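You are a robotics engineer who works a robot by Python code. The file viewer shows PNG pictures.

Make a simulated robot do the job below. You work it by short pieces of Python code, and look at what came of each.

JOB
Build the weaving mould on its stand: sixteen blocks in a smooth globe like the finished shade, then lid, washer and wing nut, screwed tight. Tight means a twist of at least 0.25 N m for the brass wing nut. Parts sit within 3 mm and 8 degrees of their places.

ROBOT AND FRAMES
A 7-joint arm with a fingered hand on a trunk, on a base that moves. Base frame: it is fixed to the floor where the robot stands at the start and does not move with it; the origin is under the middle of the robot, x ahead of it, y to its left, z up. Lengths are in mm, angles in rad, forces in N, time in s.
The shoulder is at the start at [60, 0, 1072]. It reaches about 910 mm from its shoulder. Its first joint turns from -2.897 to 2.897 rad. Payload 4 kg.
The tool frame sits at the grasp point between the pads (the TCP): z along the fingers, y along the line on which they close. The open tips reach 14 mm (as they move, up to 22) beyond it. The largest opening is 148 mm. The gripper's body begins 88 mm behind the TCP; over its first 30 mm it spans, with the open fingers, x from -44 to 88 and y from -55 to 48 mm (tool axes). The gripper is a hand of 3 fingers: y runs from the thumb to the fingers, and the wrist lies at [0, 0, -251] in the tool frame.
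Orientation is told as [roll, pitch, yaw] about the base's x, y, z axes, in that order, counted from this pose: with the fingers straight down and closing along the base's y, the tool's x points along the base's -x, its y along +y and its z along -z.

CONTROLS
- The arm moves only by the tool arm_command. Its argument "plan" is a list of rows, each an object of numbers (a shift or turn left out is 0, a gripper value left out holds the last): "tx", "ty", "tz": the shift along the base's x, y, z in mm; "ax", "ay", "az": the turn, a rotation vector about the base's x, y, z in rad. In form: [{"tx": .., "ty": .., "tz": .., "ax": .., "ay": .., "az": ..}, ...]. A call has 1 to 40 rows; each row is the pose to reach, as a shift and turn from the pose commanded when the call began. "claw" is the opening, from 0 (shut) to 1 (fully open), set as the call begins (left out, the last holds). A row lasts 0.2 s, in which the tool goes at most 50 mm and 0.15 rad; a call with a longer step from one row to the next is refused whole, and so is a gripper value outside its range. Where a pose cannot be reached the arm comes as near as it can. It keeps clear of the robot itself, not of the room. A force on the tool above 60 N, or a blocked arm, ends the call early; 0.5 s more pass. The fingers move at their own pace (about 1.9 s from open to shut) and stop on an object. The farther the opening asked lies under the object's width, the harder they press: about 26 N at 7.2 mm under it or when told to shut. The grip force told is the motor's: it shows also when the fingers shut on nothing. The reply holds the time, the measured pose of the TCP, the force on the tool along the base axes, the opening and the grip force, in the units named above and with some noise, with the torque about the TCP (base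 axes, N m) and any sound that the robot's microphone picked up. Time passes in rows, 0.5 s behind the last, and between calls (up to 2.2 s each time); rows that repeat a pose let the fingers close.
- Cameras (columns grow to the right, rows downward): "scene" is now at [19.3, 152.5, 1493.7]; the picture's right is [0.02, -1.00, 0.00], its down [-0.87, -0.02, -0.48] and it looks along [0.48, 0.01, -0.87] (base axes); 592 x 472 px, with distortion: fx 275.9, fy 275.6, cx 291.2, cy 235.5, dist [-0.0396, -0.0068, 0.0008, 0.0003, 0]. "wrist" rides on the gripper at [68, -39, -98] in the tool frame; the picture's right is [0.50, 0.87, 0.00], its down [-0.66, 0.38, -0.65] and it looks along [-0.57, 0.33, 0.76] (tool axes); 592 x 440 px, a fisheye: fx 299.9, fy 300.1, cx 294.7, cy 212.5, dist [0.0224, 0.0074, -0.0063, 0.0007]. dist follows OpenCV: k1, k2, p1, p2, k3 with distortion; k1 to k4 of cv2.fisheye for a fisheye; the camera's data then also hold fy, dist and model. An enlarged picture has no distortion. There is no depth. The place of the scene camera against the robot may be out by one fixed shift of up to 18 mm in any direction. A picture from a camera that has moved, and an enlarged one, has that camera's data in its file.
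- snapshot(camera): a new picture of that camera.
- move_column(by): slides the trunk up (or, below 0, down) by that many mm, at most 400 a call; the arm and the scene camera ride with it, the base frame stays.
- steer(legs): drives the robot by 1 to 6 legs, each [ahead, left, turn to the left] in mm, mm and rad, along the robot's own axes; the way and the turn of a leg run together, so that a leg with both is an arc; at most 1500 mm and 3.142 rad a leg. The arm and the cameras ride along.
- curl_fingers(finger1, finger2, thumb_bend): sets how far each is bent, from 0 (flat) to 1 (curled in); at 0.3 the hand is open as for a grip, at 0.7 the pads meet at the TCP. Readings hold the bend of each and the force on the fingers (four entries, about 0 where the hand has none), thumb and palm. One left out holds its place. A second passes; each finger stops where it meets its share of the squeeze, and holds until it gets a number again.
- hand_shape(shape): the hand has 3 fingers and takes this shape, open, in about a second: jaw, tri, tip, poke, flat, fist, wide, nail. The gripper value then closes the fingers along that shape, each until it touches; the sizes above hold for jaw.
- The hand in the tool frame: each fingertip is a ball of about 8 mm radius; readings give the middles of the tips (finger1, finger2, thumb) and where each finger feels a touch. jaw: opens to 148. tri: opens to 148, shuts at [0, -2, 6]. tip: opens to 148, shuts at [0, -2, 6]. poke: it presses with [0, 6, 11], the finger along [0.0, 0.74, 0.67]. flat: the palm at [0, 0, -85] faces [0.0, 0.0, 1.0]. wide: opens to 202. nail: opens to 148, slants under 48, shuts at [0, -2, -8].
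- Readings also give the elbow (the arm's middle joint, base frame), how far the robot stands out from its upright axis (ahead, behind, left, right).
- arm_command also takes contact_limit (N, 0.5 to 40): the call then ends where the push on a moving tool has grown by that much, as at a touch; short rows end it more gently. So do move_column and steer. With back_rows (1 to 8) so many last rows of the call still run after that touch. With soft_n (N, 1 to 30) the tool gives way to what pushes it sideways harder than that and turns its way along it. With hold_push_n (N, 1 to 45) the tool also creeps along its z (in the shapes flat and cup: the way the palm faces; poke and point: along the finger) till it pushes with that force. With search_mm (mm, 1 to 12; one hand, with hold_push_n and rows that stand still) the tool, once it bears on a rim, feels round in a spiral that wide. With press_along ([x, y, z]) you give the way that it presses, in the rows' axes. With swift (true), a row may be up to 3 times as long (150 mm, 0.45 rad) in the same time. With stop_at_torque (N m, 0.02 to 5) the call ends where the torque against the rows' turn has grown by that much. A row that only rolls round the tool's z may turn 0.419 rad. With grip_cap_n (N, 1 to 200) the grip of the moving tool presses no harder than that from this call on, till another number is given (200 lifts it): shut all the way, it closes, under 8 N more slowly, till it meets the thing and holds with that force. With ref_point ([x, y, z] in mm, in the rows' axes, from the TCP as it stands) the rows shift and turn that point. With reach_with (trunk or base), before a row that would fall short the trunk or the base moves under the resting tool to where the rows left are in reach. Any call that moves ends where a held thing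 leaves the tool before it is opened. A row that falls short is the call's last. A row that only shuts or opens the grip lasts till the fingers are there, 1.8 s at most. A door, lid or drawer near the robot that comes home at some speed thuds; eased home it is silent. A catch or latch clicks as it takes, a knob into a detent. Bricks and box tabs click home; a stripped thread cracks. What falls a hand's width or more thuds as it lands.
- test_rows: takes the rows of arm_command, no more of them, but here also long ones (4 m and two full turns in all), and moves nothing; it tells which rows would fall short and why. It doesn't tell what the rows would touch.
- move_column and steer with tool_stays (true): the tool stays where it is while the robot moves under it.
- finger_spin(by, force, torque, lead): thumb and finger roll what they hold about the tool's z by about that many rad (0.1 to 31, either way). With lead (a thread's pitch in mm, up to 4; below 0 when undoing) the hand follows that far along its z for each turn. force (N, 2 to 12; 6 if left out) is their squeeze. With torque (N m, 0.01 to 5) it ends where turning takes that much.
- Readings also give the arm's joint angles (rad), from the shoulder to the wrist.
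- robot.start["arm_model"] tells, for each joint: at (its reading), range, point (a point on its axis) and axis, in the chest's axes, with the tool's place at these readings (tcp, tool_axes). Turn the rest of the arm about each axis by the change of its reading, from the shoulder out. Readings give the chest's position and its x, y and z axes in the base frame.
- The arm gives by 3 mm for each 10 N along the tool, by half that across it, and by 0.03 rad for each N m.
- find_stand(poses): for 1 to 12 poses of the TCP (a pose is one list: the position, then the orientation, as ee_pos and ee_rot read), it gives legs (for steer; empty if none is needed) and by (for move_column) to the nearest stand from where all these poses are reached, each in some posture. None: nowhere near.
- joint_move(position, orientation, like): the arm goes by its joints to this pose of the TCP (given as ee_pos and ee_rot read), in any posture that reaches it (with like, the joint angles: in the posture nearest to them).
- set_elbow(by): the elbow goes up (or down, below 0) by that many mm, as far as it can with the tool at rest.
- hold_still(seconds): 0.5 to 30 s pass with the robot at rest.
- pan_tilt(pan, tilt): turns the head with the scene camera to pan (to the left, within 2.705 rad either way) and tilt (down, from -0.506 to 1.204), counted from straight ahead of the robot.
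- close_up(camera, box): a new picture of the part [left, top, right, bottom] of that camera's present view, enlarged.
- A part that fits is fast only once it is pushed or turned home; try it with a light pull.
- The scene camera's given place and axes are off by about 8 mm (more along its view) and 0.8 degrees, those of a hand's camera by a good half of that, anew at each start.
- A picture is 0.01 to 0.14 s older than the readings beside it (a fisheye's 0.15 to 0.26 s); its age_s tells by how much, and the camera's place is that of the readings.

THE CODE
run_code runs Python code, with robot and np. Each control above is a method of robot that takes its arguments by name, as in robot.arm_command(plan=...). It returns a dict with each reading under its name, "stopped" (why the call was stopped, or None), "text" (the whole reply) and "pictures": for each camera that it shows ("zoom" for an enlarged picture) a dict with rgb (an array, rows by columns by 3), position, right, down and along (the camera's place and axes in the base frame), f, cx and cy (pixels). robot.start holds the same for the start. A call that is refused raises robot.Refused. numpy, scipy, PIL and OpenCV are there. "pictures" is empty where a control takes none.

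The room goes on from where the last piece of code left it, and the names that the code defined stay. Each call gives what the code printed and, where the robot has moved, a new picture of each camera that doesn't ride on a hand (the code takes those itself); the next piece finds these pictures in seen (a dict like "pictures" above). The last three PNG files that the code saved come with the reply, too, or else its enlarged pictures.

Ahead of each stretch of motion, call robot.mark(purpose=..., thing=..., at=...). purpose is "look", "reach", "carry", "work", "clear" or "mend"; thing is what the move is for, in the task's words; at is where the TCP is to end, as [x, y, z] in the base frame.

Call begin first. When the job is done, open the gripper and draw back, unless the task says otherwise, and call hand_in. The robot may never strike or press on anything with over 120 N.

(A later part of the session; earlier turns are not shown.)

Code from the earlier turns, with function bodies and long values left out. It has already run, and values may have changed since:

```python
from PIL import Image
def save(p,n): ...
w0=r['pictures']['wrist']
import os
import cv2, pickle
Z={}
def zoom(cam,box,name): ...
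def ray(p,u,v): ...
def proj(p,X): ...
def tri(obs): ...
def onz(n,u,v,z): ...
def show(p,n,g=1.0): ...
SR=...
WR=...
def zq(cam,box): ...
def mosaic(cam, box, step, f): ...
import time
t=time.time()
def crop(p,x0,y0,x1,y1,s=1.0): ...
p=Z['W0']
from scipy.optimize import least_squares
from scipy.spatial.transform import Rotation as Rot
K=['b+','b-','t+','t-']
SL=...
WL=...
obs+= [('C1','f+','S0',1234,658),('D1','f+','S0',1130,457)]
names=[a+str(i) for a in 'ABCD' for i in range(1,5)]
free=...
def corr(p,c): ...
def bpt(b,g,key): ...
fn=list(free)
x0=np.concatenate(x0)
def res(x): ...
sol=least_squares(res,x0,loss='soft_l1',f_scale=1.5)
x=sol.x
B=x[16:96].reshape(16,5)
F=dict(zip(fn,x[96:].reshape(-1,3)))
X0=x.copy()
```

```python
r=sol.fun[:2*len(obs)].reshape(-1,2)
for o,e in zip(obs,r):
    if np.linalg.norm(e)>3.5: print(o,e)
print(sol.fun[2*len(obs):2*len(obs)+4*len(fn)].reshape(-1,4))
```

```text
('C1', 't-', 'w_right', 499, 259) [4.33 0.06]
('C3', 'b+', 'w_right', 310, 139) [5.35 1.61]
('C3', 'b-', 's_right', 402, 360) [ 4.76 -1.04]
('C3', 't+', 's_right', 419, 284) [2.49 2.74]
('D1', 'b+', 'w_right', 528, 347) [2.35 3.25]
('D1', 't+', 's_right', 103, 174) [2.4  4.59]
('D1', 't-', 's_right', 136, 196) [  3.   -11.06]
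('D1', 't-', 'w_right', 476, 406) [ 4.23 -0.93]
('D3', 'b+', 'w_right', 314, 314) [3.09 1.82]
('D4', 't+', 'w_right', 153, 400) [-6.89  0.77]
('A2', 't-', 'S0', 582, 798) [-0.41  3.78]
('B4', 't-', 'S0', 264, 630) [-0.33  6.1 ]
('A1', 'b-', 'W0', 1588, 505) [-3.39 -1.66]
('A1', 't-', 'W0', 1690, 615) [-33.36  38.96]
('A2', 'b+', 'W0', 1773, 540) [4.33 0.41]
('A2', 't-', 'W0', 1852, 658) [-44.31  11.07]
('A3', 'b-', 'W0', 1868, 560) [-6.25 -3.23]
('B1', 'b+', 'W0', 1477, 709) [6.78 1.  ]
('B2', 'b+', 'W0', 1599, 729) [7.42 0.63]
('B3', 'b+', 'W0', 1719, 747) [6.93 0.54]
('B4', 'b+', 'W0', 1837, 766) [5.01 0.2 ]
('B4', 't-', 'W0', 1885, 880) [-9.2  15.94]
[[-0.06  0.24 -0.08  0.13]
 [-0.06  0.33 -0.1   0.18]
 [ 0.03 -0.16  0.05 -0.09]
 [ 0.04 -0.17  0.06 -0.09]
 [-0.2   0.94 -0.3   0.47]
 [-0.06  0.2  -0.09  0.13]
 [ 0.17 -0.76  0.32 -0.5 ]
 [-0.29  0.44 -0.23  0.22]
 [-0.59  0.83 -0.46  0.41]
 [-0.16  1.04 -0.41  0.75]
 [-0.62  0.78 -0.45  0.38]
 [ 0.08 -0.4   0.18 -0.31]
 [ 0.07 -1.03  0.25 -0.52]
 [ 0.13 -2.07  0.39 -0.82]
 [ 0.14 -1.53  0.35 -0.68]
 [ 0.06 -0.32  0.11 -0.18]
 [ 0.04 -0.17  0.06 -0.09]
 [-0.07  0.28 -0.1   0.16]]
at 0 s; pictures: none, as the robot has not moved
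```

```python
bad={(o[0],o[1],o[2]) for o,e in zip(obs,r) if np.linalg.norm(e)>4.5}
obs=[o for o in obs if (o[0],o[1],o[2]) not in bad]
obs+=[('A1','t+','W0',1690,615),('A2','t+','W0',1852,658)]
sol=least_squares(res,X0,loss='soft_l1',f_scale=1.5);x=sol.x;X0=x.copy()
print('rms',np.sqrt(np.mean(sol.fun**2)),'scene',x[:3],np.degrees(x[3:6]),'wrist',x[6:9],np.degrees(x[9:12]));print('g',x[12:16])
B=x[16:96].reshape(16,5);F=dict(zip(fn,x[96:].reshape(-1,3)))
S=np.mean([F['pin'+k] for k in 'NLRF'],0); 
d=F['railL']-F['railR']; TH=np.arctan2(d[1],d[0])-np.pi/2; print('S',S,'TH',np.degrees(TH))
RT=Rot.from_euler('z',TH).as_matrix(); S0=np.array([S[0],S[1],0])
toT=lambda P:(np.asarray(P,float)-S0)@RT
frT=lambda P:np.asarray(P,float)@RT.T+S0
for k,b in zip(names,B):print(k,toT([*b[:2],0])[:2],np.degrees(b[2]-TH).round(1),b[3:])
for k in F:print(k,toT(F[k]))
CS=corr(Z['S0'],x[:6]);CW=corr(Z['W0'],x[6:12])
zt=x[12]
for nm,uv,z in [('boardNL',(122,1101),zt),('boardNR',(1835,692),zt),('tabNL',(104,1130),zt-8),('tabNR',(1855,707),zt-8),('plateL',(818,635),809.5),('plateR',(1088,635),809.5),('footL',(782,660),zt+5),('footR',(1116,660),zt+5),('lidL',(651,384),zt+1),('lidR',(835,381),zt+1),('shadeL',(1041,240),zt+45),('shadeR',(1374,230),zt+45)]:
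    print(nm,toT(onz(CS,*uv,z)))
# raw picture rays
def rawray(p,u,v):
    Kk=np.array([[p['f'],0,p['cx']],[0,p['fy'],p['cy']],[0,0,1]]);pt=np.array([[[u,v]]],float)
    n=(cv2.fisheye.undistortPoints(pt,Kk,np.array(p['dist'])) if p['model']=='fisheye' else cv2.undistortPoints(pt,Kk,np.array(p['dist'])))[0,0]
    d=p['along']+n[0]*p['right']+n[1]*p['down'];return p['position'],d/np.linalg.norm(d)
s0=robot.start['pictures']['scene']
for uv in [(345,287),(300,305),(270,360),(263,450),(400,308),(450,440),(335,365),(380,411)]:
    o,d=rawray(s0,*uv);print(uv,[ (o+d*(z-o[2])/d[2])[:2] for z in (900,850,350)])
for uv in [(430,30),(445,85),(520,137),(575,125)]:
    o,d=rawray(w0,*uv);print(uv,[ (o+d*(z-o[2])/d[2])[:2] for z in (900,850,350)])
for uv in [(193,316),(165,316),(222,316),(252,273)]:
    o,d=rawray(s0,*uv);print(uv,[ toT(o+d*(z-o[2])/d[2])[:2] for z in (0,150,280)])
```

```text
rms 1.114369245513724 scene [ 3.36 -7.82 13.65] [0.5  0.53 0.27] wrist [-0.36  0.76 -1.1 ] [ 0.2   0.42 -0.07]
g [782.16  25.31  20.33  24.17]
S [580.27  71.45 913.81] TH 16.06228381660613
A1 [-102.26  165.45] 0.9 [74.84 97.88]
A2 [-102.4   231.79] -1.0 [83.44 96.78]
A3 [-102.07  298.62] -0.1 [83.06 58.26]
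A4 [-103.27  365.09] -0.5 [98.19 97.81]
B1 [ 33.87 166.23] 0.2 [97.55 96.82]
B2 [ 34.04 232.39] -0.2 [96.83 83.33]
B3 [ 33.61 298.58] 0.6 [97.   83.06]
B4 [ 33.6  365.61] -1.3 [74.14 83.15]
C1 [-102.   -165.48] -0.4 [58.17 84.56]
C2 [-102.34 -231.65] 1.6 [96.7  84.54]
C3 [-101.84 -297.43] -0.3 [95.74 75.29]
C4 [-101.72 -363.52] -0.1 [95.98 97.72]
D1 [  33.77 -164.47] 0.0 [81.97 70.71]
D2 [  33.56 -230.82] 0.9 [58.74 84.84]
D3 [  33.89 -297.16] 0.3 [97.41 73.59]
D4 [  33.61 -363.  ] -0.1 [99.42 97.67]
stud [  1.31  -0.07 956.35]
pinN [-35.29  -0.07 914.08]
pinL [ -0.32  35.01 913.96]
pinR [  0.65 -34.87 913.65]
pinF [ 34.96  -0.07 913.56]
lid [238.92  59.54 806.42]
washer [321.42 199.26 789.54]
nut [ 262.62 -423.48  798.36]
railR [ 352.7  -464.71  783.95]
railL [352.7  466.55 784.68]
railRt [ 356.29 -465.07  818.88]
railLt [353.09 466.15 822.01]
bN [-36.32   0.15 808.47]
bL [ -1.46  35.38 809.21]
bR [ -0.83 -34.88 808.16]
postNL [-13.02  13.99 914.47]
postNR [-12.15 -13.95 913.87]
postFR [ 12.2  -12.94 915.92]
boardNL [-152.28  468.45  782.16]
boardNR [-150.75 -465.58  782.16]
tabNL [-161.38  480.6   774.16]
tabNR [-158.68 -478.18  774.16]
plateL [ 13.13  72.73 809.5 ]
plateR [-25.28 -69.6  809.5 ]
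footL [ 18.37  91.94 787.16]
footR [-30.17 -88.11 787.16]
lidL [250.96 116.02 783.16]
lidR [223.15   3.98 783.16]
shadeL [ 262.05 -139.49  827.16]
shadeR [ 215.81 -343.    827.16]
(345, 287) [array([218.79,  36.07]), array([235.59,  26.26]), array([403.6 , -71.79])]
(300, 305) [array([176.54, 136.45]), array([189.78, 135.1 ]), array([322.21, 121.58])]
(270, 360) [array([ 65.29, 195.38]), array([ 69.17, 198.99]), array([107.9, 235.1])]
(263, 450) [array([-82.73, 200.06]), array([-91.32, 204.06]), array([-177.25,  244.11])]
(400, 308) [array([173.24, -80.  ]), array([186.21, -99.58]), array([ 315.86, -295.38])]
(450, 440) [array([ -66.78, -134.64]), array([ -74.03, -158.82]), array([-146.53, -400.64])]
(335, 365) [array([58.45, 67.1 ]), array([61.75, 59.91]), array([ 94.72, -12.01])]
(380, 411) [array([-19.69, -12.35]), array([-22.97, -26.24]), array([ -55.8 , -165.07])]
(430, 30) [array([190.78, -87.94]), array([182.85, -66.95]), array([103.55, 143.  ])]
(445, 85) [array([223.96, -37.47]), array([221.8 ,  -7.71]), array([200.18, 289.98])]
(520, 137) [array([203.54,  95.93]), array([197.83, 148.89]), array([140.71, 678.5 ])]
(575, 125) [array([127.89, 163.95]), array([109.02, 228.73]), array([-79.63, 876.59])]
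(193, 316) [array([-58.56, 656.19]), array([-104.56,  613.7 ]), array([-144.43,  576.88])]
(165, 316) [array([-20.63, 803.97]), array([-70.44, 746.64]), array([-113.61,  696.96])]
(222, 316) [array([-97.91, 504.62]), array([-139.96,  477.35]), array([-176.4 ,  453.72])]
(252, 273) [array([102.16, 301.41]), array([ 40.02, 294.55]), array([-13.83, 288.61])]
at 0 s; pictures: none, as the robot has not moved
```

```python
AM=robot.start['arm_model']
AQ=np.array(AM['at']);AP=np.array(AM['point']);AA=np.array(AM['axis']);AA/=np.linalg.norm(AA,axis=1)[:,None];RNG=np.array(AM['range'])
TCP0=np.array(AM['tcp']);R00=np.array(AM['tool_axes']).T
def rodr(a,t):
    Kx=np.array([[0,-a[2],a[1]],[a[2],0,-a[0]],[-a[1],a[0],0]]);return np.eye(3)+np.sin(t)*Kx+(1-np.cos(t))*Kx@Kx
def fk(q):
    R=np.eye(3);p=np.zeros(3);pts=[];axs=[]
    for i in range(7):
        pts.append(R@AP[i]+p);axs.append(R@AA[i])
        Ri=rodr(AA[i],q[i]-AQ[i]);p=R@(AP[i]-Ri@AP[i])+p;R=R@Ri
    return R@TCP0+p,R@R00,np.array(pts),np.array(axs)
def jac(q):
    P,R,pts,axs=fk(q);return P,R,np.vstack([np.cross(axs,P-pts).T,axs.T*300]),pts
def ik(P,R,q0,it=60,pull=None):
    q=np.array(q0,float)
    for i in range(it):
        p,r,J,_=jac(q);e=np.r_[P-p,Rot.from_matrix(R@r.T).as_rotvec()*300]
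        if np.linalg.norm(e)<0.05 and (pull is None or i>15):break
        Jp=J.T@np.linalg.inv(J@J.T+25*np.eye(6));dq=Jp@e
        if pull is not None and i<it-15: dq+=(np.eye(7)-Jp@J)@pull(q)
        dq*=min(1,0.35/np.abs(dq).max());q=np.clip(q+dq,RNG[:,0],RNG[:,1])
    p,r,_,_=fk(q);return q,np.linalg.norm(np.r_[P-p,Rot.from_matrix(R@r.T).as_rotvec()*300])
RD=np.diag([-1.,1,-1])
def R2rpy(R): return Rot.from_matrix(R@RD.T).as_euler('xyz')
def rpy2R(a): return Rot.from_euler('xyz',a).as_matrix()@RD
p,r,pts,axs=fk(np.zeros(7));print(p,r,pts,axs,sep='\n')
def Rpick(top,alpha):  # table frame; top=+1 if the block's upper face looks to +Y
    z=-np.array([np.cos(alpha),0,np.sin(alpha)]);y=np.array([0,-top,0.]);return np.c_[np.cross(y,z),y,z]
def Rplace(az):
    z=-np.array([np.cos(az),np.sin(az),0]);y=np.array([0,0,-1.]);return np.c_[np.cross(y,z),y,z]
def poseW(PT,Rt): return list(frT(PT))+list(R2rpy(RT@Rt))
for az in (135,150,180,210,225):
  for z in (835,930):
    a=np.radians(az);print(az,z,robot.find_stand(poses=[poseW([-55,0,z],Rplace(a))]))
```

```text
[ 60.04  -0.08 910.77]
[[ 0. -1. -0.]
 [ 1.  0.  0.]
 [-0. -0.  1.]]
[[  60.      0.   -161.7 ]
 [  60.      0.      0.2 ]
 [  60.04   -0.03  101.21]
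 [  96.54   -0.05  336.78]
 [  60.     -0.08  440.22]
 [  60.06   -0.09  660.17]
 [  60.06   -0.08  730.17]]
[[ 0.  0. -1.]
 [-0.  1.  0.]
 [ 0. -0.  1.]
 [ 0.  1.  0.]
 [-0.  0.  1.]
 [ 0.  1.  0.]
 [-0.  0.  1.]]
135 835 {'stopped': None, 'text': 'legs: []\nby: 0.0', 'legs': [], 'by': 0.0, 'pictures': {}}
135 930 {'stopped': None, 'text': 'legs: []\nby: 0.0', 'legs': [], 'by': 0.0, 'pictures': {}}
150 835 {'stopped': None, 'text': 'legs: []\nby: 0.0', 'legs': [], 'by': 0.0, 'pictures': {}}
150 930 {'stopped': None, 'text': 'legs: []\nby: 0.0', 'legs': [], 'by': 0.0, 'pictures': {}}
180 835 {'stopped': None, 'text': 'legs: []\nby: 0.0', 'legs': [], 'by': 0.0, 'pictures': {}}
180 930 {'stopped': None, 'text': 'legs: []\nby: 0.0', 'legs': [], 'by': 0.0, 'pictures': {}}
210 835 {'stopped': None, 'text': 'legs: []\nby: 0.0', 'legs': [], 'by': 0.0, 'pictures': {}}
210 930 {'stopped': None, 'text': 'legs: []\nby: 0.0', 'legs': [], 'by': 0.0, 'pictures': {}}
225 835 {'stopped': None, 'text': 'legs: []\nby: 0.0', 'legs': [], 'by': 0.0, 'pictures': {}}
225 930 {'stopped': None, 'text': 'legs: []\nby: 0.0', 'legs': [], 'by': 0.0, 'pictures': {}}
at 0 s; pictures: scene
```

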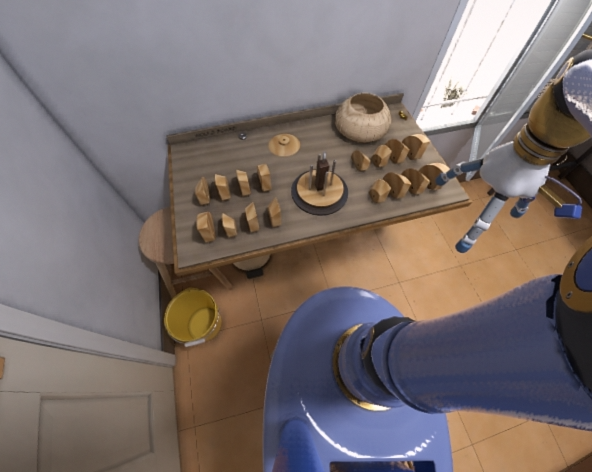

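```python
def big(p,cx,cy,h,s): return crop(p,int(cx-h),int(cy-h),int(cx+h),int(cy+h),s)
a=zoom('wrist',[112,188,146,222],'t1');b=zoom('wrist',[126,248,158,280],'t2')
c=zoom('scene',[190,205,222,235],'t3');d=zoom('scene',[250,158,280,186],'t4')
def tile(ps,n,cols=2,h=592,w=592):
    rows=(len(ps)+cols-1)//cols
    A=np.zeros((rows*h,cols*w,3),np.uint8)
    for i,p in enumerate(ps):
        a=p['rgb'] if isinstance(p,dict) else p
        a=a[:h,:w];A[i//cols*h:i//cols*h+a.shape[0],i%cols*w:i%cols*w+a.shape[1]]=a
    Image.fromarray(A).save(n)
for n in ('t1','t2','t3','t4'): os.remove(n+'.png')
tile([a,b,c,d],'tile.png')
```

```text
at 0 s; pictures: tile.png
```

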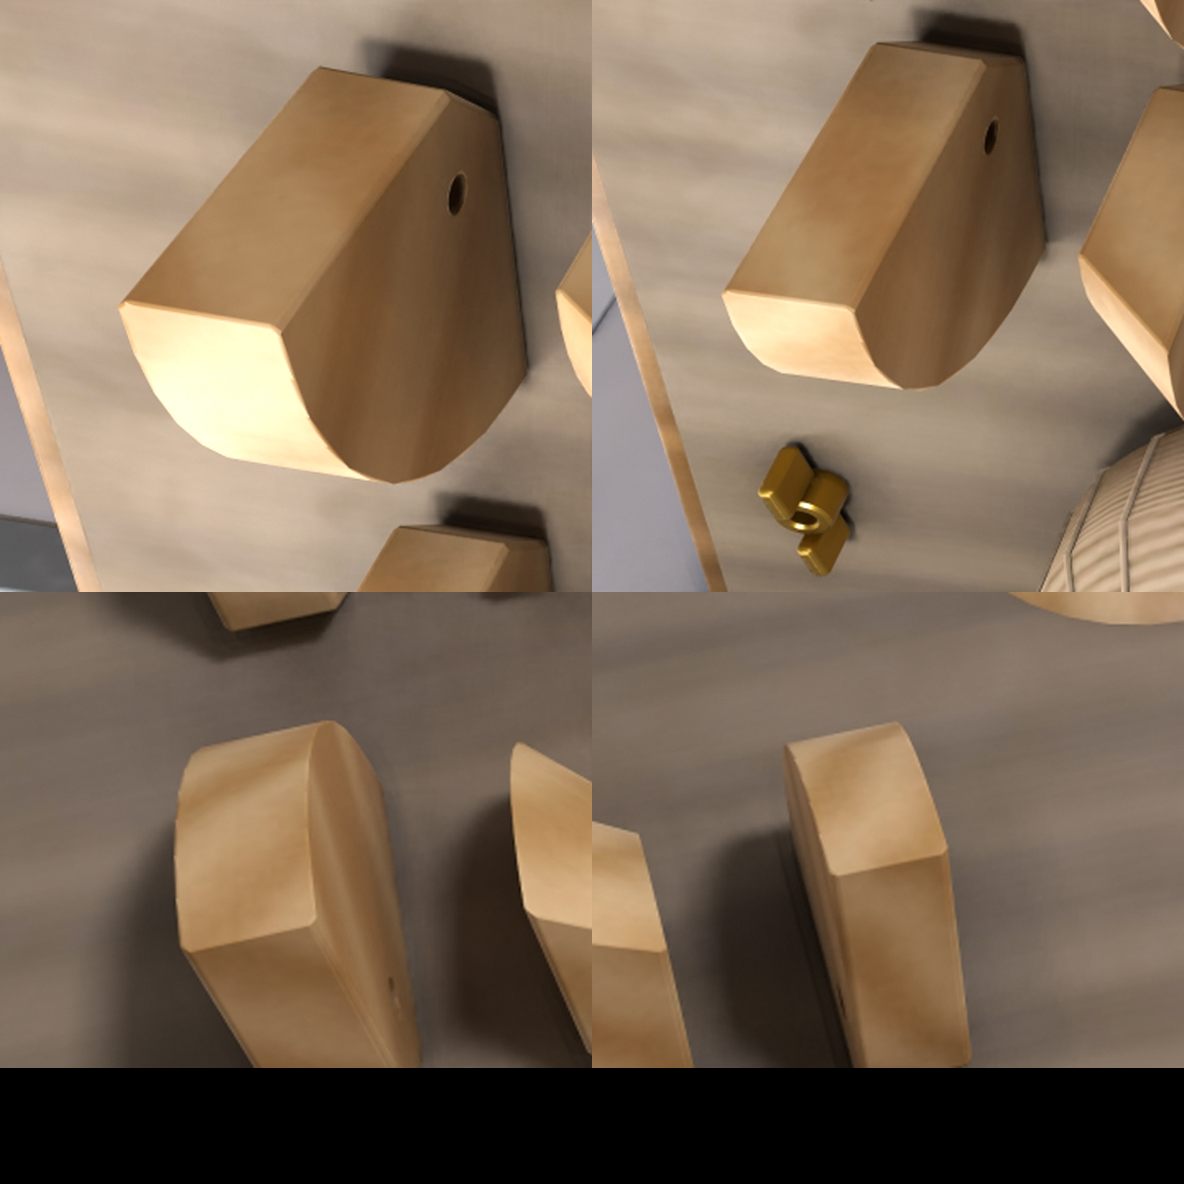

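```python
from scipy.spatial import ConvexHull
from scipy.ndimage import map_coordinates, gaussian_filter
def blockverts(rp,rm,t,c=19.,bev=1.0,n=8,g=0.0):
    # local: u (along the lower radial face), w (thickness, + side), v (along the other radial face)
    V=[]
    for s,r in ((1,rp),(-1,rm)):
        for a in np.linspace(0,np.pi/2,n+1)[1:-1]: V.append([r*np.cos(a),s*t/2,r*np.sin(a)])
        rr=r+((rm if s>0 else rp)-r)*bev/t
        V+=[[rr,s*(t/2-bev),g],[r,s*t/2,g+bev],[g,s*(t/2-bev),rr],[g+bev,s*t/2,r]]
        V+=[[c,s*(t/2-bev),g],[c,s*t/2,g+bev],[g,s*(t/2-bev),c],[g+bev,s*t/2,c]]
    return np.array(V)
def hull2(P): return P[ConvexHull(P).vertices]
def sdist(H,Q):
    E=np.roll(H,-1,0)-H;L=np.linalg.norm(E,axis=1);ok=L>1e-6;N=np.c_[E[:,1],-E[:,0]][ok]/L[ok,None]
    return np.max(Q@N.T-np.sum(H[ok]*N,1),1)
def samples(H,step=5,margin=3):
    out=[]
    for a,b in zip(H,np.roll(H,-1,0)):
        L=np.linalg.norm(b-a)
        if L<2*margin: continue
        e=(b-a)/L
        for s in np.linspace(margin,L-margin,max(1,int(L/step))) if L>2*margin+step else [L/2]: out.append([*(a+e*s),e[1],-e[0]])
    return np.array(out)
_lab={}
def lab(p):
    k=id(p['rgb'])
    if k not in _lab:
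        L=cv2.cvtColor(p['rgb'].astype(np.float32)/255,cv2.COLOR_RGB2Lab);L[...,1:]*=1.5
        _lab[k]=(p['rgb'],gaussian_filter(L,(0.8,0.8,0)))
    return _lab[k][1]
def snap(p,Sm,rad=5,thr=2.0):
    L=lab(p);ts=np.arange(-rad-1,rad+1.01,0.5);prof=0
    for o in(-1.5,0,1.5):
        X=Sm[:,None,0]+ts*Sm[:,None,2]-o*Sm[:,None,3];Y=Sm[:,None,1]+ts*Sm[:,None,3]+o*Sm[:,None,2]
        prof=prof+np.stack([map_coordinates(L[...,c],[Y,X],order=1,mode='nearest') for c in range(3)],-1)/3
    G=np.linalg.norm(prof[:,2:]-prof[:,:-2],axis=2);tt=ts[1:-1]
    i=np.argmax((G*np.exp(-0.5*(tt/(rad*1.0))**2))[:,1:-1],1)+1;ar=np.arange(len(i))
    a,b,c=G[ar,i-1],G[ar,i],G[ar,i+1];off=tt[i]+0.25*np.clip((a-c)/(a-2*b+c-1e-9),-1,1)
    h,w=L.shape[:2]
    ok=(b>thr)&(b>=a)&(b>=c)&(Sm[:,0]>rad+3)&(Sm[:,0]<w-rad-3)&(Sm[:,1]>rad+3)&(Sm[:,1]<h-rad-3)
    return (Sm[:,:2]+off[:,None]*Sm[:,2:])[ok]
def bworld(b,zt,t,**k):
    return blockverts(b[3],b[4],t,**k)@Rot.from_euler('z',b[2]).as_matrix().T+[b[0],b[1],zt]
def draw(p,polys,pts=(),s=1):
    a=p['rgb'].copy()
    if s!=1:a=cv2.resize(a,None,fx=s,fy=s,interpolation=cv2.INTER_CUBIC)
    for H in polys: cv2.polylines(a,[np.round(((H+0.5)*s-0.5)*16).astype(np.int32)],True,(0,255,0),1,cv2.LINE_AA,4)
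    for Q in pts:
        for q in Q: cv2.circle(a,tuple(np.round(((q+0.5)*s-0.5)*16).astype(int)),16,(255,0,0),-1,cv2.LINE_AA,4)
    return a
typ=dict(A1=(0,1),B4=(0,1),C3=(1,0),D3=(1,0),A2=(3,2),B2=(2,3),B3=(2,3),C2=(2,3),A3=(3,4),D1=(3,4),C1=(4,3),D2=(4,3),A4=(1,2),B1=(1,2),C4=(1,2),D4=(1,2))
RAD=[75,97.5,97.5,83.5,58.3]
for i,k in enumerate(names): B[i,3:]=[RAD[typ[k][0]],RAD[typ[k][1]]];B[i,2]=TH
y=np.r_[X0[:12],782.2,26,19,B.ravel(),X0[96:]]
def cams(y): return {'S0':corr(Z['S0'],y[:6]),'W0':corr(Z['W0'],y[6:12])}
def getedges(y,rad):
    C=cams(y);Bb=y[15:95].reshape(16,5);E={}
    for n in C:
        Hs=[hull2(proj(C[n],bworld(b,y[12],y[13],c=y[14]))) for b in Bb]
        dist=[np.linalg.norm(b[:2]-C[n]['position'][:2]) for b in Bb]
        for i in range(16):
            Sm=samples(Hs[i],6)
            for j in range(16):
                if j!=i and dist[j]<dist[i]: Sm=Sm[sdist(Hs[j],Sm[:,:2])>rad+2]
            if n=='S0': Sm=Sm[~((Sm[:,0]>1625)&(Sm[:,1]>505))]
            E[n,i]=snap(C[n],Sm,rad)
    return E
def res2(y,E):
    C=cams(y);Bb=y[15:95].reshape(16,5);r=[];Ff=y[95:].reshape(-1,3)
    for (n,i),Q in E.items():
        if len(Q): r.append(sdist(hull2(proj(C[n],bworld(Bb[i],y[12],y[13],c=y[14]))),Q))
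    for i,k in enumerate(fn):
        for n,u,v in free[k]:
            r.append((proj(corr(Z[n],y[:6] if n[0] in 'sS' else y[6:12]),Ff[i])-(u,v))*1400/Z[n]['f'])
    r+=[y[:3]/9,y[3:6]/0.01,y[6:9]/3,y[9:12]/0.005]
    return np.concatenate(r)
for rad in (6,3):
    E=getedges(y,rad);so=least_squares(res2,y,args=(E,),loss='soft_l1',f_scale=0.6,max_nfev=12,x_scale='jac');y=so.x
    print(np.median(np.abs(so.fun)),y[:3],np.degrees(y[3:6]),y[6:9],np.degrees(y[9:12]),y[12:15])
Bb=y[15:95].reshape(16,5)
for k,b in zip(names,Bb):print(k,toT([*b[:2],0])[:2],np.degrees(b[2]-TH).round(1),b[3:])
C=cams(y)
Image.fromarray(draw(C['W0'],[hull2(proj(C['W0'],bworld(b,y[12],y[13],c=y[14]))) for b in Bb],[E['W0',i] for i in range(16)])[200:960]).save('o.png')
```

```text
0.26202415586209327 [ 3.61 -7.78 13.43] [0.5  0.53 0.28] [-0.34  0.89 -1.1 ] [ 0.21  0.41 -0.06] [782.26  26.95  20.56]
0.16138161711586463 [  7.31 -17.4    2.47] [0.42 0.29 0.34] [-0.5   0.6  -0.25] [ 0.06  0.33 -0.06] [793.39  26.58  18.98]
A1 [-110.2   156.11] 0.1 [71.48 93.94]
A2 [-110.4   220.75] 0.0 [80.54 93.87]
A3 [-110.55  285.59] 0.0 [80.38 56.18]
A4 [-110.76  349.95] 0.1 [93.58 93.76]
B1 [ 23.   156.44] 0.0 [93.54 93.4 ]
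B2 [ 22.74 221.05] 0.2 [93.52 80.1 ]
B3 [ 22.48 285.7 ] 0.1 [93.54 80.21]
B4 [ 22.15 350.19] 0.1 [70.91 93.67]
C1 [-109.02 -166.91] 0.0 [55.78 80.55]
C2 [-108.82 -231.62] 0.2 [93.87 80.67]
C3 [-108.68 -296.38] 0.2 [93.83 71.13]
C4 [-108.47 -360.95] 0.2 [93.53 93.92]
D1 [  24.1  -166.52] 0.2 [80.24 55.68]
D2 [  24.43 -231.3 ] 0.0 [55.67 80.68]
D3 [  24.47 -296.06] 0.3 [93.72 70.92]
D4 [  24.65 -360.59] 0.2 [93.27 93.81]
at 0 s; pictures: o.png
```

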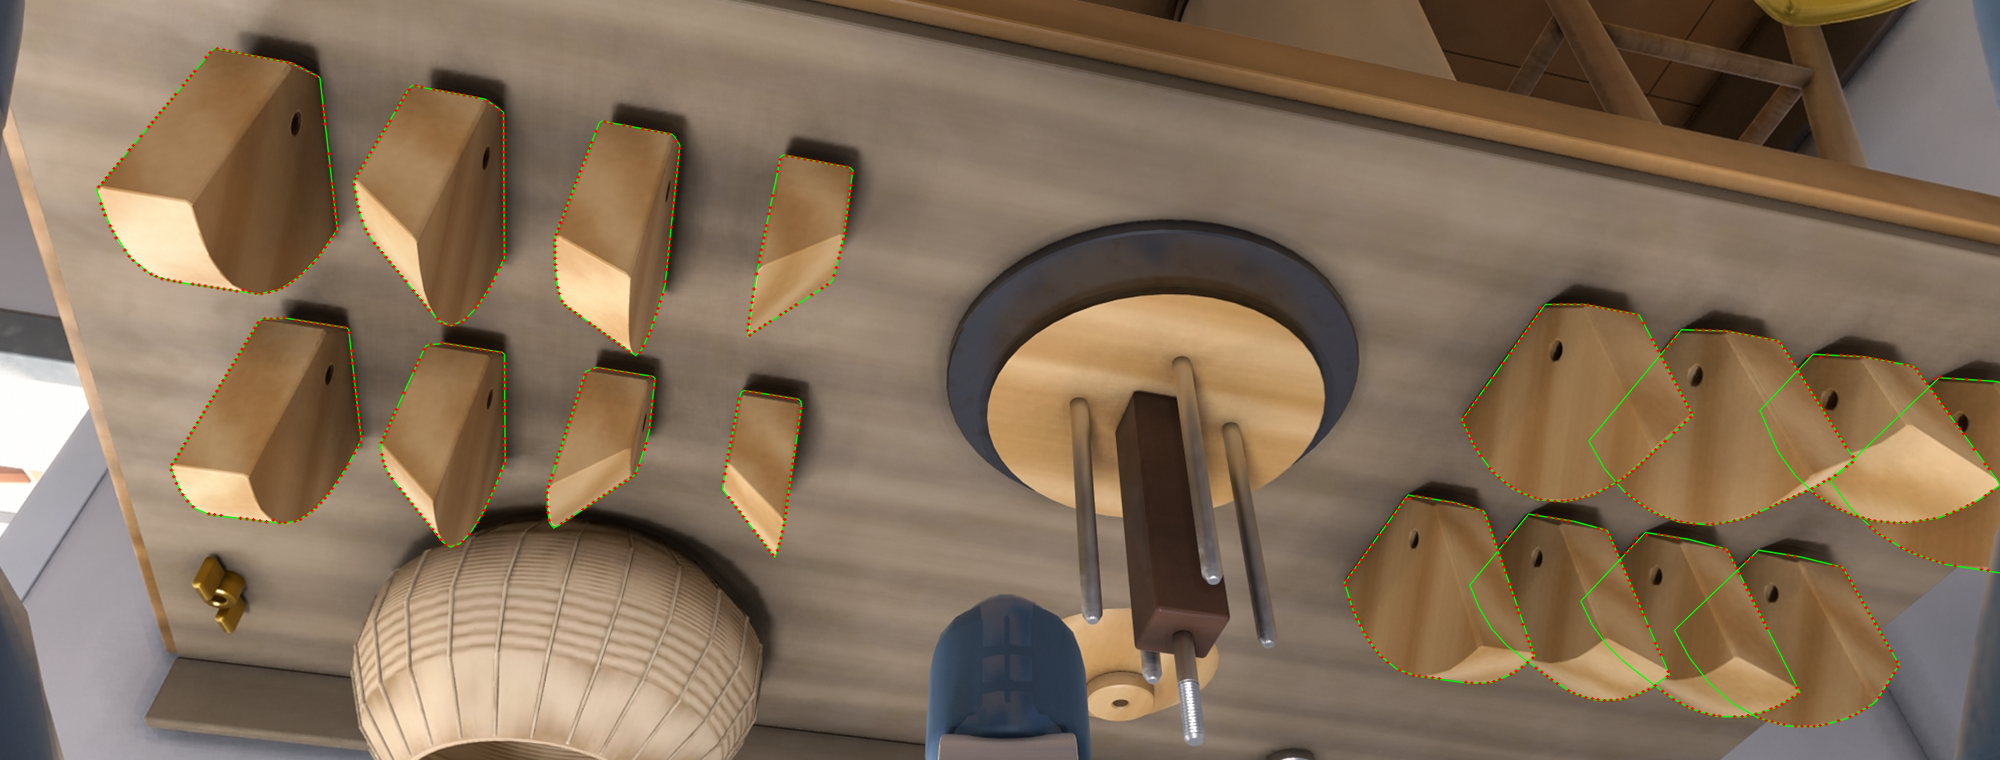

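```python
ZT=782.3;TK=27.3;ZP=808.5
RAD=[73.5,96.5,96.5,82.8,57.5]
BT={k:np.array([(-102.1 if k[0] in 'AC' else 33.8),(1 if k[0] in 'AB' else -1)*(165+66.3*(int(k[1])-1))]) for k in names}
TOP=dict(A1=-1,B4=-1,C3=1,D3=1,A2=1,B2=-1,B3=-1,C2=-1,A3=-1,D1=-1,C1=1,D2=1)
def chest(PT,Rt,sh,hd=0.):  # sh: shoulder in the table frame
    Rh=Rot.from_euler('z',hd).as_matrix();return (np.asarray(PT,float)-sh)@Rh+[60,0,0],Rh.T@Rt
rng=np.random.default_rng(0)
def manifold(P,R,n=60):
    out=[]
    for i in range(n):
        q0=rng.uniform(RNG[:,0],RNG[:,1]);q0[1]=rng.uniform(-0.5,1.5);q0[3]=rng.uniform(0.5,2.4);q0[0]*=0.6;q0[2]*=0.6
        q,e=ik(P,R,q0,40)
        if e<0.5: out.append(q)
    return out
def margin(q): return np.min(np.minimum(q-RNG[:,0],RNG[:,1]-q))
def elbowT(q,sh): return fk(q)[2][3]-[60,0,0]+sh
sh=np.array([-470,-30,1072.])
def rep(PT,Rt,sh,n=80):
    Q=[q for q in manifold(*chest(PT,Rt,sh),n) if elbowT(q,sh)[2]>960 and abs(q[2])<2 and q[1]>-0.6]
    Q.sort(key=lambda q:(q[5]>0,elbowT(q,sh)[1]))
    for q in Q[::max(1,len(Q)//14)]: print('  ',q,round(margin(q),2),elbowT(q,sh).round())
print('pick C3');rep([-66,-297,ZT+50],Rpick(1,np.radians(80)),sh)
for az in(145,215):
    print('place',az);a=np.radians(az);rep([-55+12*np.cos(a),12*np.sin(a),880],Rplace(a),sh)
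```

```text
pick C3
   [ 1.3   1.63  1.65  1.56  1.55 -1.82 -1.31] 0.19 [-344. -344. 1055.]
   [ 1.07  0.98  0.82  1.56  2.32 -1.15 -1.56] 0.54 [-305. -274. 1239.]
   [ 1.    0.93  0.71  1.56  2.42 -1.1  -1.62] 0.44 [-296. -258. 1251.]
   [ 0.8   0.83  0.38  1.56  2.7  -0.99 -1.8 ] 0.16 [-270. -215. 1273.]
   [ 0.67  0.81  0.2   1.56  2.86 -0.96 -1.92] 0.0 [-256. -191. 1279.]
   [ 0.67  0.81  0.2   1.56  2.86 -0.96 -1.92] 0.0 [-256. -191. 1279.]
   [ 0.24  0.84 -0.44  1.56 -2.86 -0.96 -2.32] 0.0 [-208. -111. 1271.]
   [-0.05  1.04 -0.93  1.56 -2.39 -1.11 -2.63] 0.37 [-168.  -45. 1225.]
   [ 1.01  0.94  0.72  1.56 -0.73  1.11  1.53] 0.9 [-297. -261. 1250.]
   [ 0.9   0.87  0.55  1.56 -0.58  1.04  1.43] 0.97 [-283. -237. 1264.]
   [ 0.69  0.81  0.22  1.56 -0.3   0.96  1.24] 1.01 [-258. -195. 1279.]
   [ 0.54  0.8   0.01  1.56 -0.12  0.94  1.11] 1.01 [-242. -168. 1281.]
   [ 0.45  0.8  -0.13  1.56  0.    0.94  1.02] 1.01 [-232. -150. 1281.]
   [ 0.24  0.85 -0.45  1.56  0.29  0.96  0.82] 1.01 [-207. -109. 1270.]
   [ 0.13  0.89 -0.61  1.56  0.44  1.    0.71] 1.01 [-194.  -87. 1260.]
   [ 0.03  0.96 -0.78  1.56  0.6   1.05  0.6 ] 0.96 [-180.  -65. 1244.]
   [-0.11  1.13 -1.08  1.56  0.9   1.2   0.42] 0.81 [-157.  -26. 1200.]
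   [-0.22  1.63 -1.65  1.56  1.46  1.69  0.22] 0.31 [-134.    8. 1055.]
place 145
   [-0.45  1.1   0.25  2.32  1.24 -1.87 -2.97] 0.03 [-190.  117. 1194.]
   [-1.03  1.1  -0.26  2.32  1.46 -1.36 -2.86] 0.14 [-298.  236. 1193.]
   [-1.24  1.18 -0.45  2.32  1.53 -1.14 -2.84] 0.16 [-351.  271. 1172.]
   [-1.89  1.76 -0.97  2.32  2.28 -0.28  3.  ] 0.0 [-544.  290.  988.]
   [-1.39  1.26 -0.59  2.32  1.6  -0.98 -2.84] 0.16 [-392.  291. 1147.]
   [-0.31  1.14  0.38  2.32 -1.98  2.01  0.11] 0.0 [-169.   80. 1181.]
   [-0.31  1.14  0.38  2.32 -1.98  2.01  0.11] 0.0 [-169.   80. 1181.]
   [-0.31  1.14  0.38  2.32 -1.98  2.01  0.11] 0.0 [-169.   80. 1181.]
   [-0.31  1.14  0.38  2.32 -1.98  2.01  0.11] 0.0 [-169.   80. 1181.]
   [-0.54  1.08  0.18  2.32 -1.87  1.8   0.19] 0.21 [-203.  136. 1198.]
   [-0.7   1.07  0.03  2.32 -1.8   1.65  0.23] 0.25 [-232.  173. 1202.]
   [-0.87  1.07 -0.12  2.32 -1.74  1.5   0.26] 0.25 [-265.  207. 1201.]
   [-0.9   1.08 -0.15  2.32 -1.73  1.47  0.27] 0.25 [-272.  213. 1199.]
   [-1.94  1.83 -1.    2.32 -0.56  0.22 -0.41] 0.23 [-556.  280.  966.]
   [-1.83  1.68 -0.93  2.32 -1.08  0.37  0.05] 0.25 [-527.  299. 1014.]
place 215
   [ 1.48  1.47  0.74  2.42 -1.44 -0.75  2.54] 0.15 [-414. -364. 1079.]
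   [ 0.93  1.15  0.32  2.42 -1.3  -1.37  2.68] 0.15 [-269. -281. 1178.]
   [ 0.83  1.12  0.24  2.42 -1.27 -1.46  2.71] 0.15 [-249. -260. 1186.]
   [ 0.69  1.1   0.13  2.42 -1.23 -1.59  2.75] 0.15 [-224. -229. 1193.]
   [ 0.48  1.09 -0.06  2.42 -1.15 -1.77  2.83] 0.15 [-190. -177. 1194.]
   [ 0.35  1.11 -0.16  2.42 -1.1  -1.88  2.88] 0.12 [-174. -143. 1191.]
   [ 0.27  1.12 -0.23  2.42 -1.06 -1.94  2.92] 0.06 [-165. -123. 1187.]
   [ 0.2   1.14 -0.29  2.42 -1.02 -2.01  2.96] 0.0 [-158. -102. 1182.]
   [ 1.57  1.56  0.8   2.42  1.67  0.62 -0.62] 0.15 [-443. -367. 1051.]
   [ 1.2   1.26  0.54  2.42  1.77  1.1  -0.53] 0.15 [-332. -331. 1144.]
   [ 0.99  1.17  0.37  2.42  1.83  1.32 -0.47] 0.15 [-281. -292. 1173.]
   [ 0.92  1.15  0.32  2.42  1.85  1.38 -0.45] 0.15 [-267. -279. 1179.]
   [ 0.52  1.09 -0.02  2.42  1.97  1.73 -0.33] 0.15 [-197. -188. 1195.]
   [ 0.51  1.09 -0.03  2.42  1.97  1.74 -0.33] 0.15 [-195. -186. 1195.]
   [ 0.5   1.09 -0.03  2.42  1.98  1.75 -0.32] 0.15 [-194. -184. 1195.]
   [ 0.23  1.13 -0.27  2.42  2.1   1.98 -0.2 ] 0.02 [-161. -111. 1184.]
   [ 0.21  1.13 -0.28  2.42  2.11  1.99 -0.2 ] 0.01 [-160. -107. 1183.]
   [ 0.2   1.14 -0.29  2.42  2.12  2.01 -0.19] 0.0 [-158. -102. 1182.]
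   [ 0.19  1.14 -0.29  2.42  2.12  2.01 -0.19] 0.0 [-158. -102. 1182.]
at 0 s; pictures: none, as the robot has not moved
```

```python
ST=robot.start
def keep(r):
    global ST
    ST=r;return r
def leg_to(PT,hdT=0.,st=None):
    st=st or ST
    bx,by,h=st['robot x, y, heading'];W=frT([*PT,0])[:2];dh=TH+hdT-h
    d=Rot.from_euler('z',-(h+dh/2)).as_matrix()[:2,:2]@(W-[bx,by])
    if abs(dh)>1e-3: d*=(dh/2)/np.sin(dh/2)
    return [float(d[0]),float(d[1]),float(dh)]
lg=leg_to([-550,-20]);print(lg)
robot.mark(purpose='reach',thing='bottom-layer block',at=list(frT([-66,-297,ZT+50])))
r=keep(robot.steer(legs=[lg]));print(r['text'])
print(toT([*r['robot x, y, heading'][:2],0]))
```

```text
[42.447937081563715, -106.47008681727947, 0.279339737989578]
time_s: 1.5
ee_pos: [395.2, -175.6, 1089.2]
ee_rot: [0.0, 0.001, 0.28]
wrist_force: [0.4, 0.6, 0.1]
moment: [0.02, -0.04, -0.01]
width: 148.0
grip_force: 0.1
shape: jaw
bend: [0.3, 0.3, 0.3]
finger forces: [0.0, 0.1, 0.0, 0.0, 0.1, 0.1]
fingertips: [[71.1, 41.1, 6.3], [-71.3, 40.6, 6.1], [0.2, -81.9, 6.4]]
joint angles: [0.379, -0.175, -0.202, 2.07, -0.037, 1.243, -2.136]
elbow: [90.0, -87.2, 1413.4]
trunk travel left (down, up): [-507.0, 83.0]
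robot x, y, heading: [56.9, -96.5, 0.281]
stands out: [387.0, 325.0, 330.0, 307.0]
chest position: [55.3, -96.6, 1071.4]
chest axes: [[0.9608, 0.2772, -0.0002], [-0.2772, 0.9608, 0.0003], [0.0003, -0.0003, 1.0]]
head pan, tilt: [0.019, 1.065]
[-549.4   -16.59    0.  ]
at 2 s; pictures: scene
```

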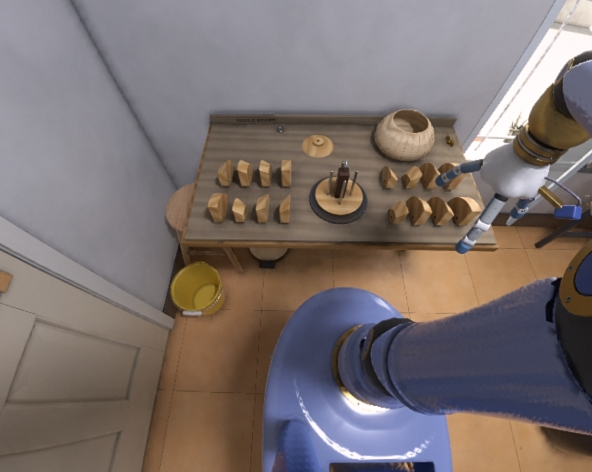

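```python
def tryzq(cam,box):
    return zq(cam,box)
Z['S1']=mosaic('scene',[200,105,480,235],95,1600.);save(Z['S1'],'S1.png')
w=robot.snapshot(camera='wrist')['pictures']['wrist'];save(w,'w.png')
```

```text
at 2 s; pictures: S1.png, w.png
```

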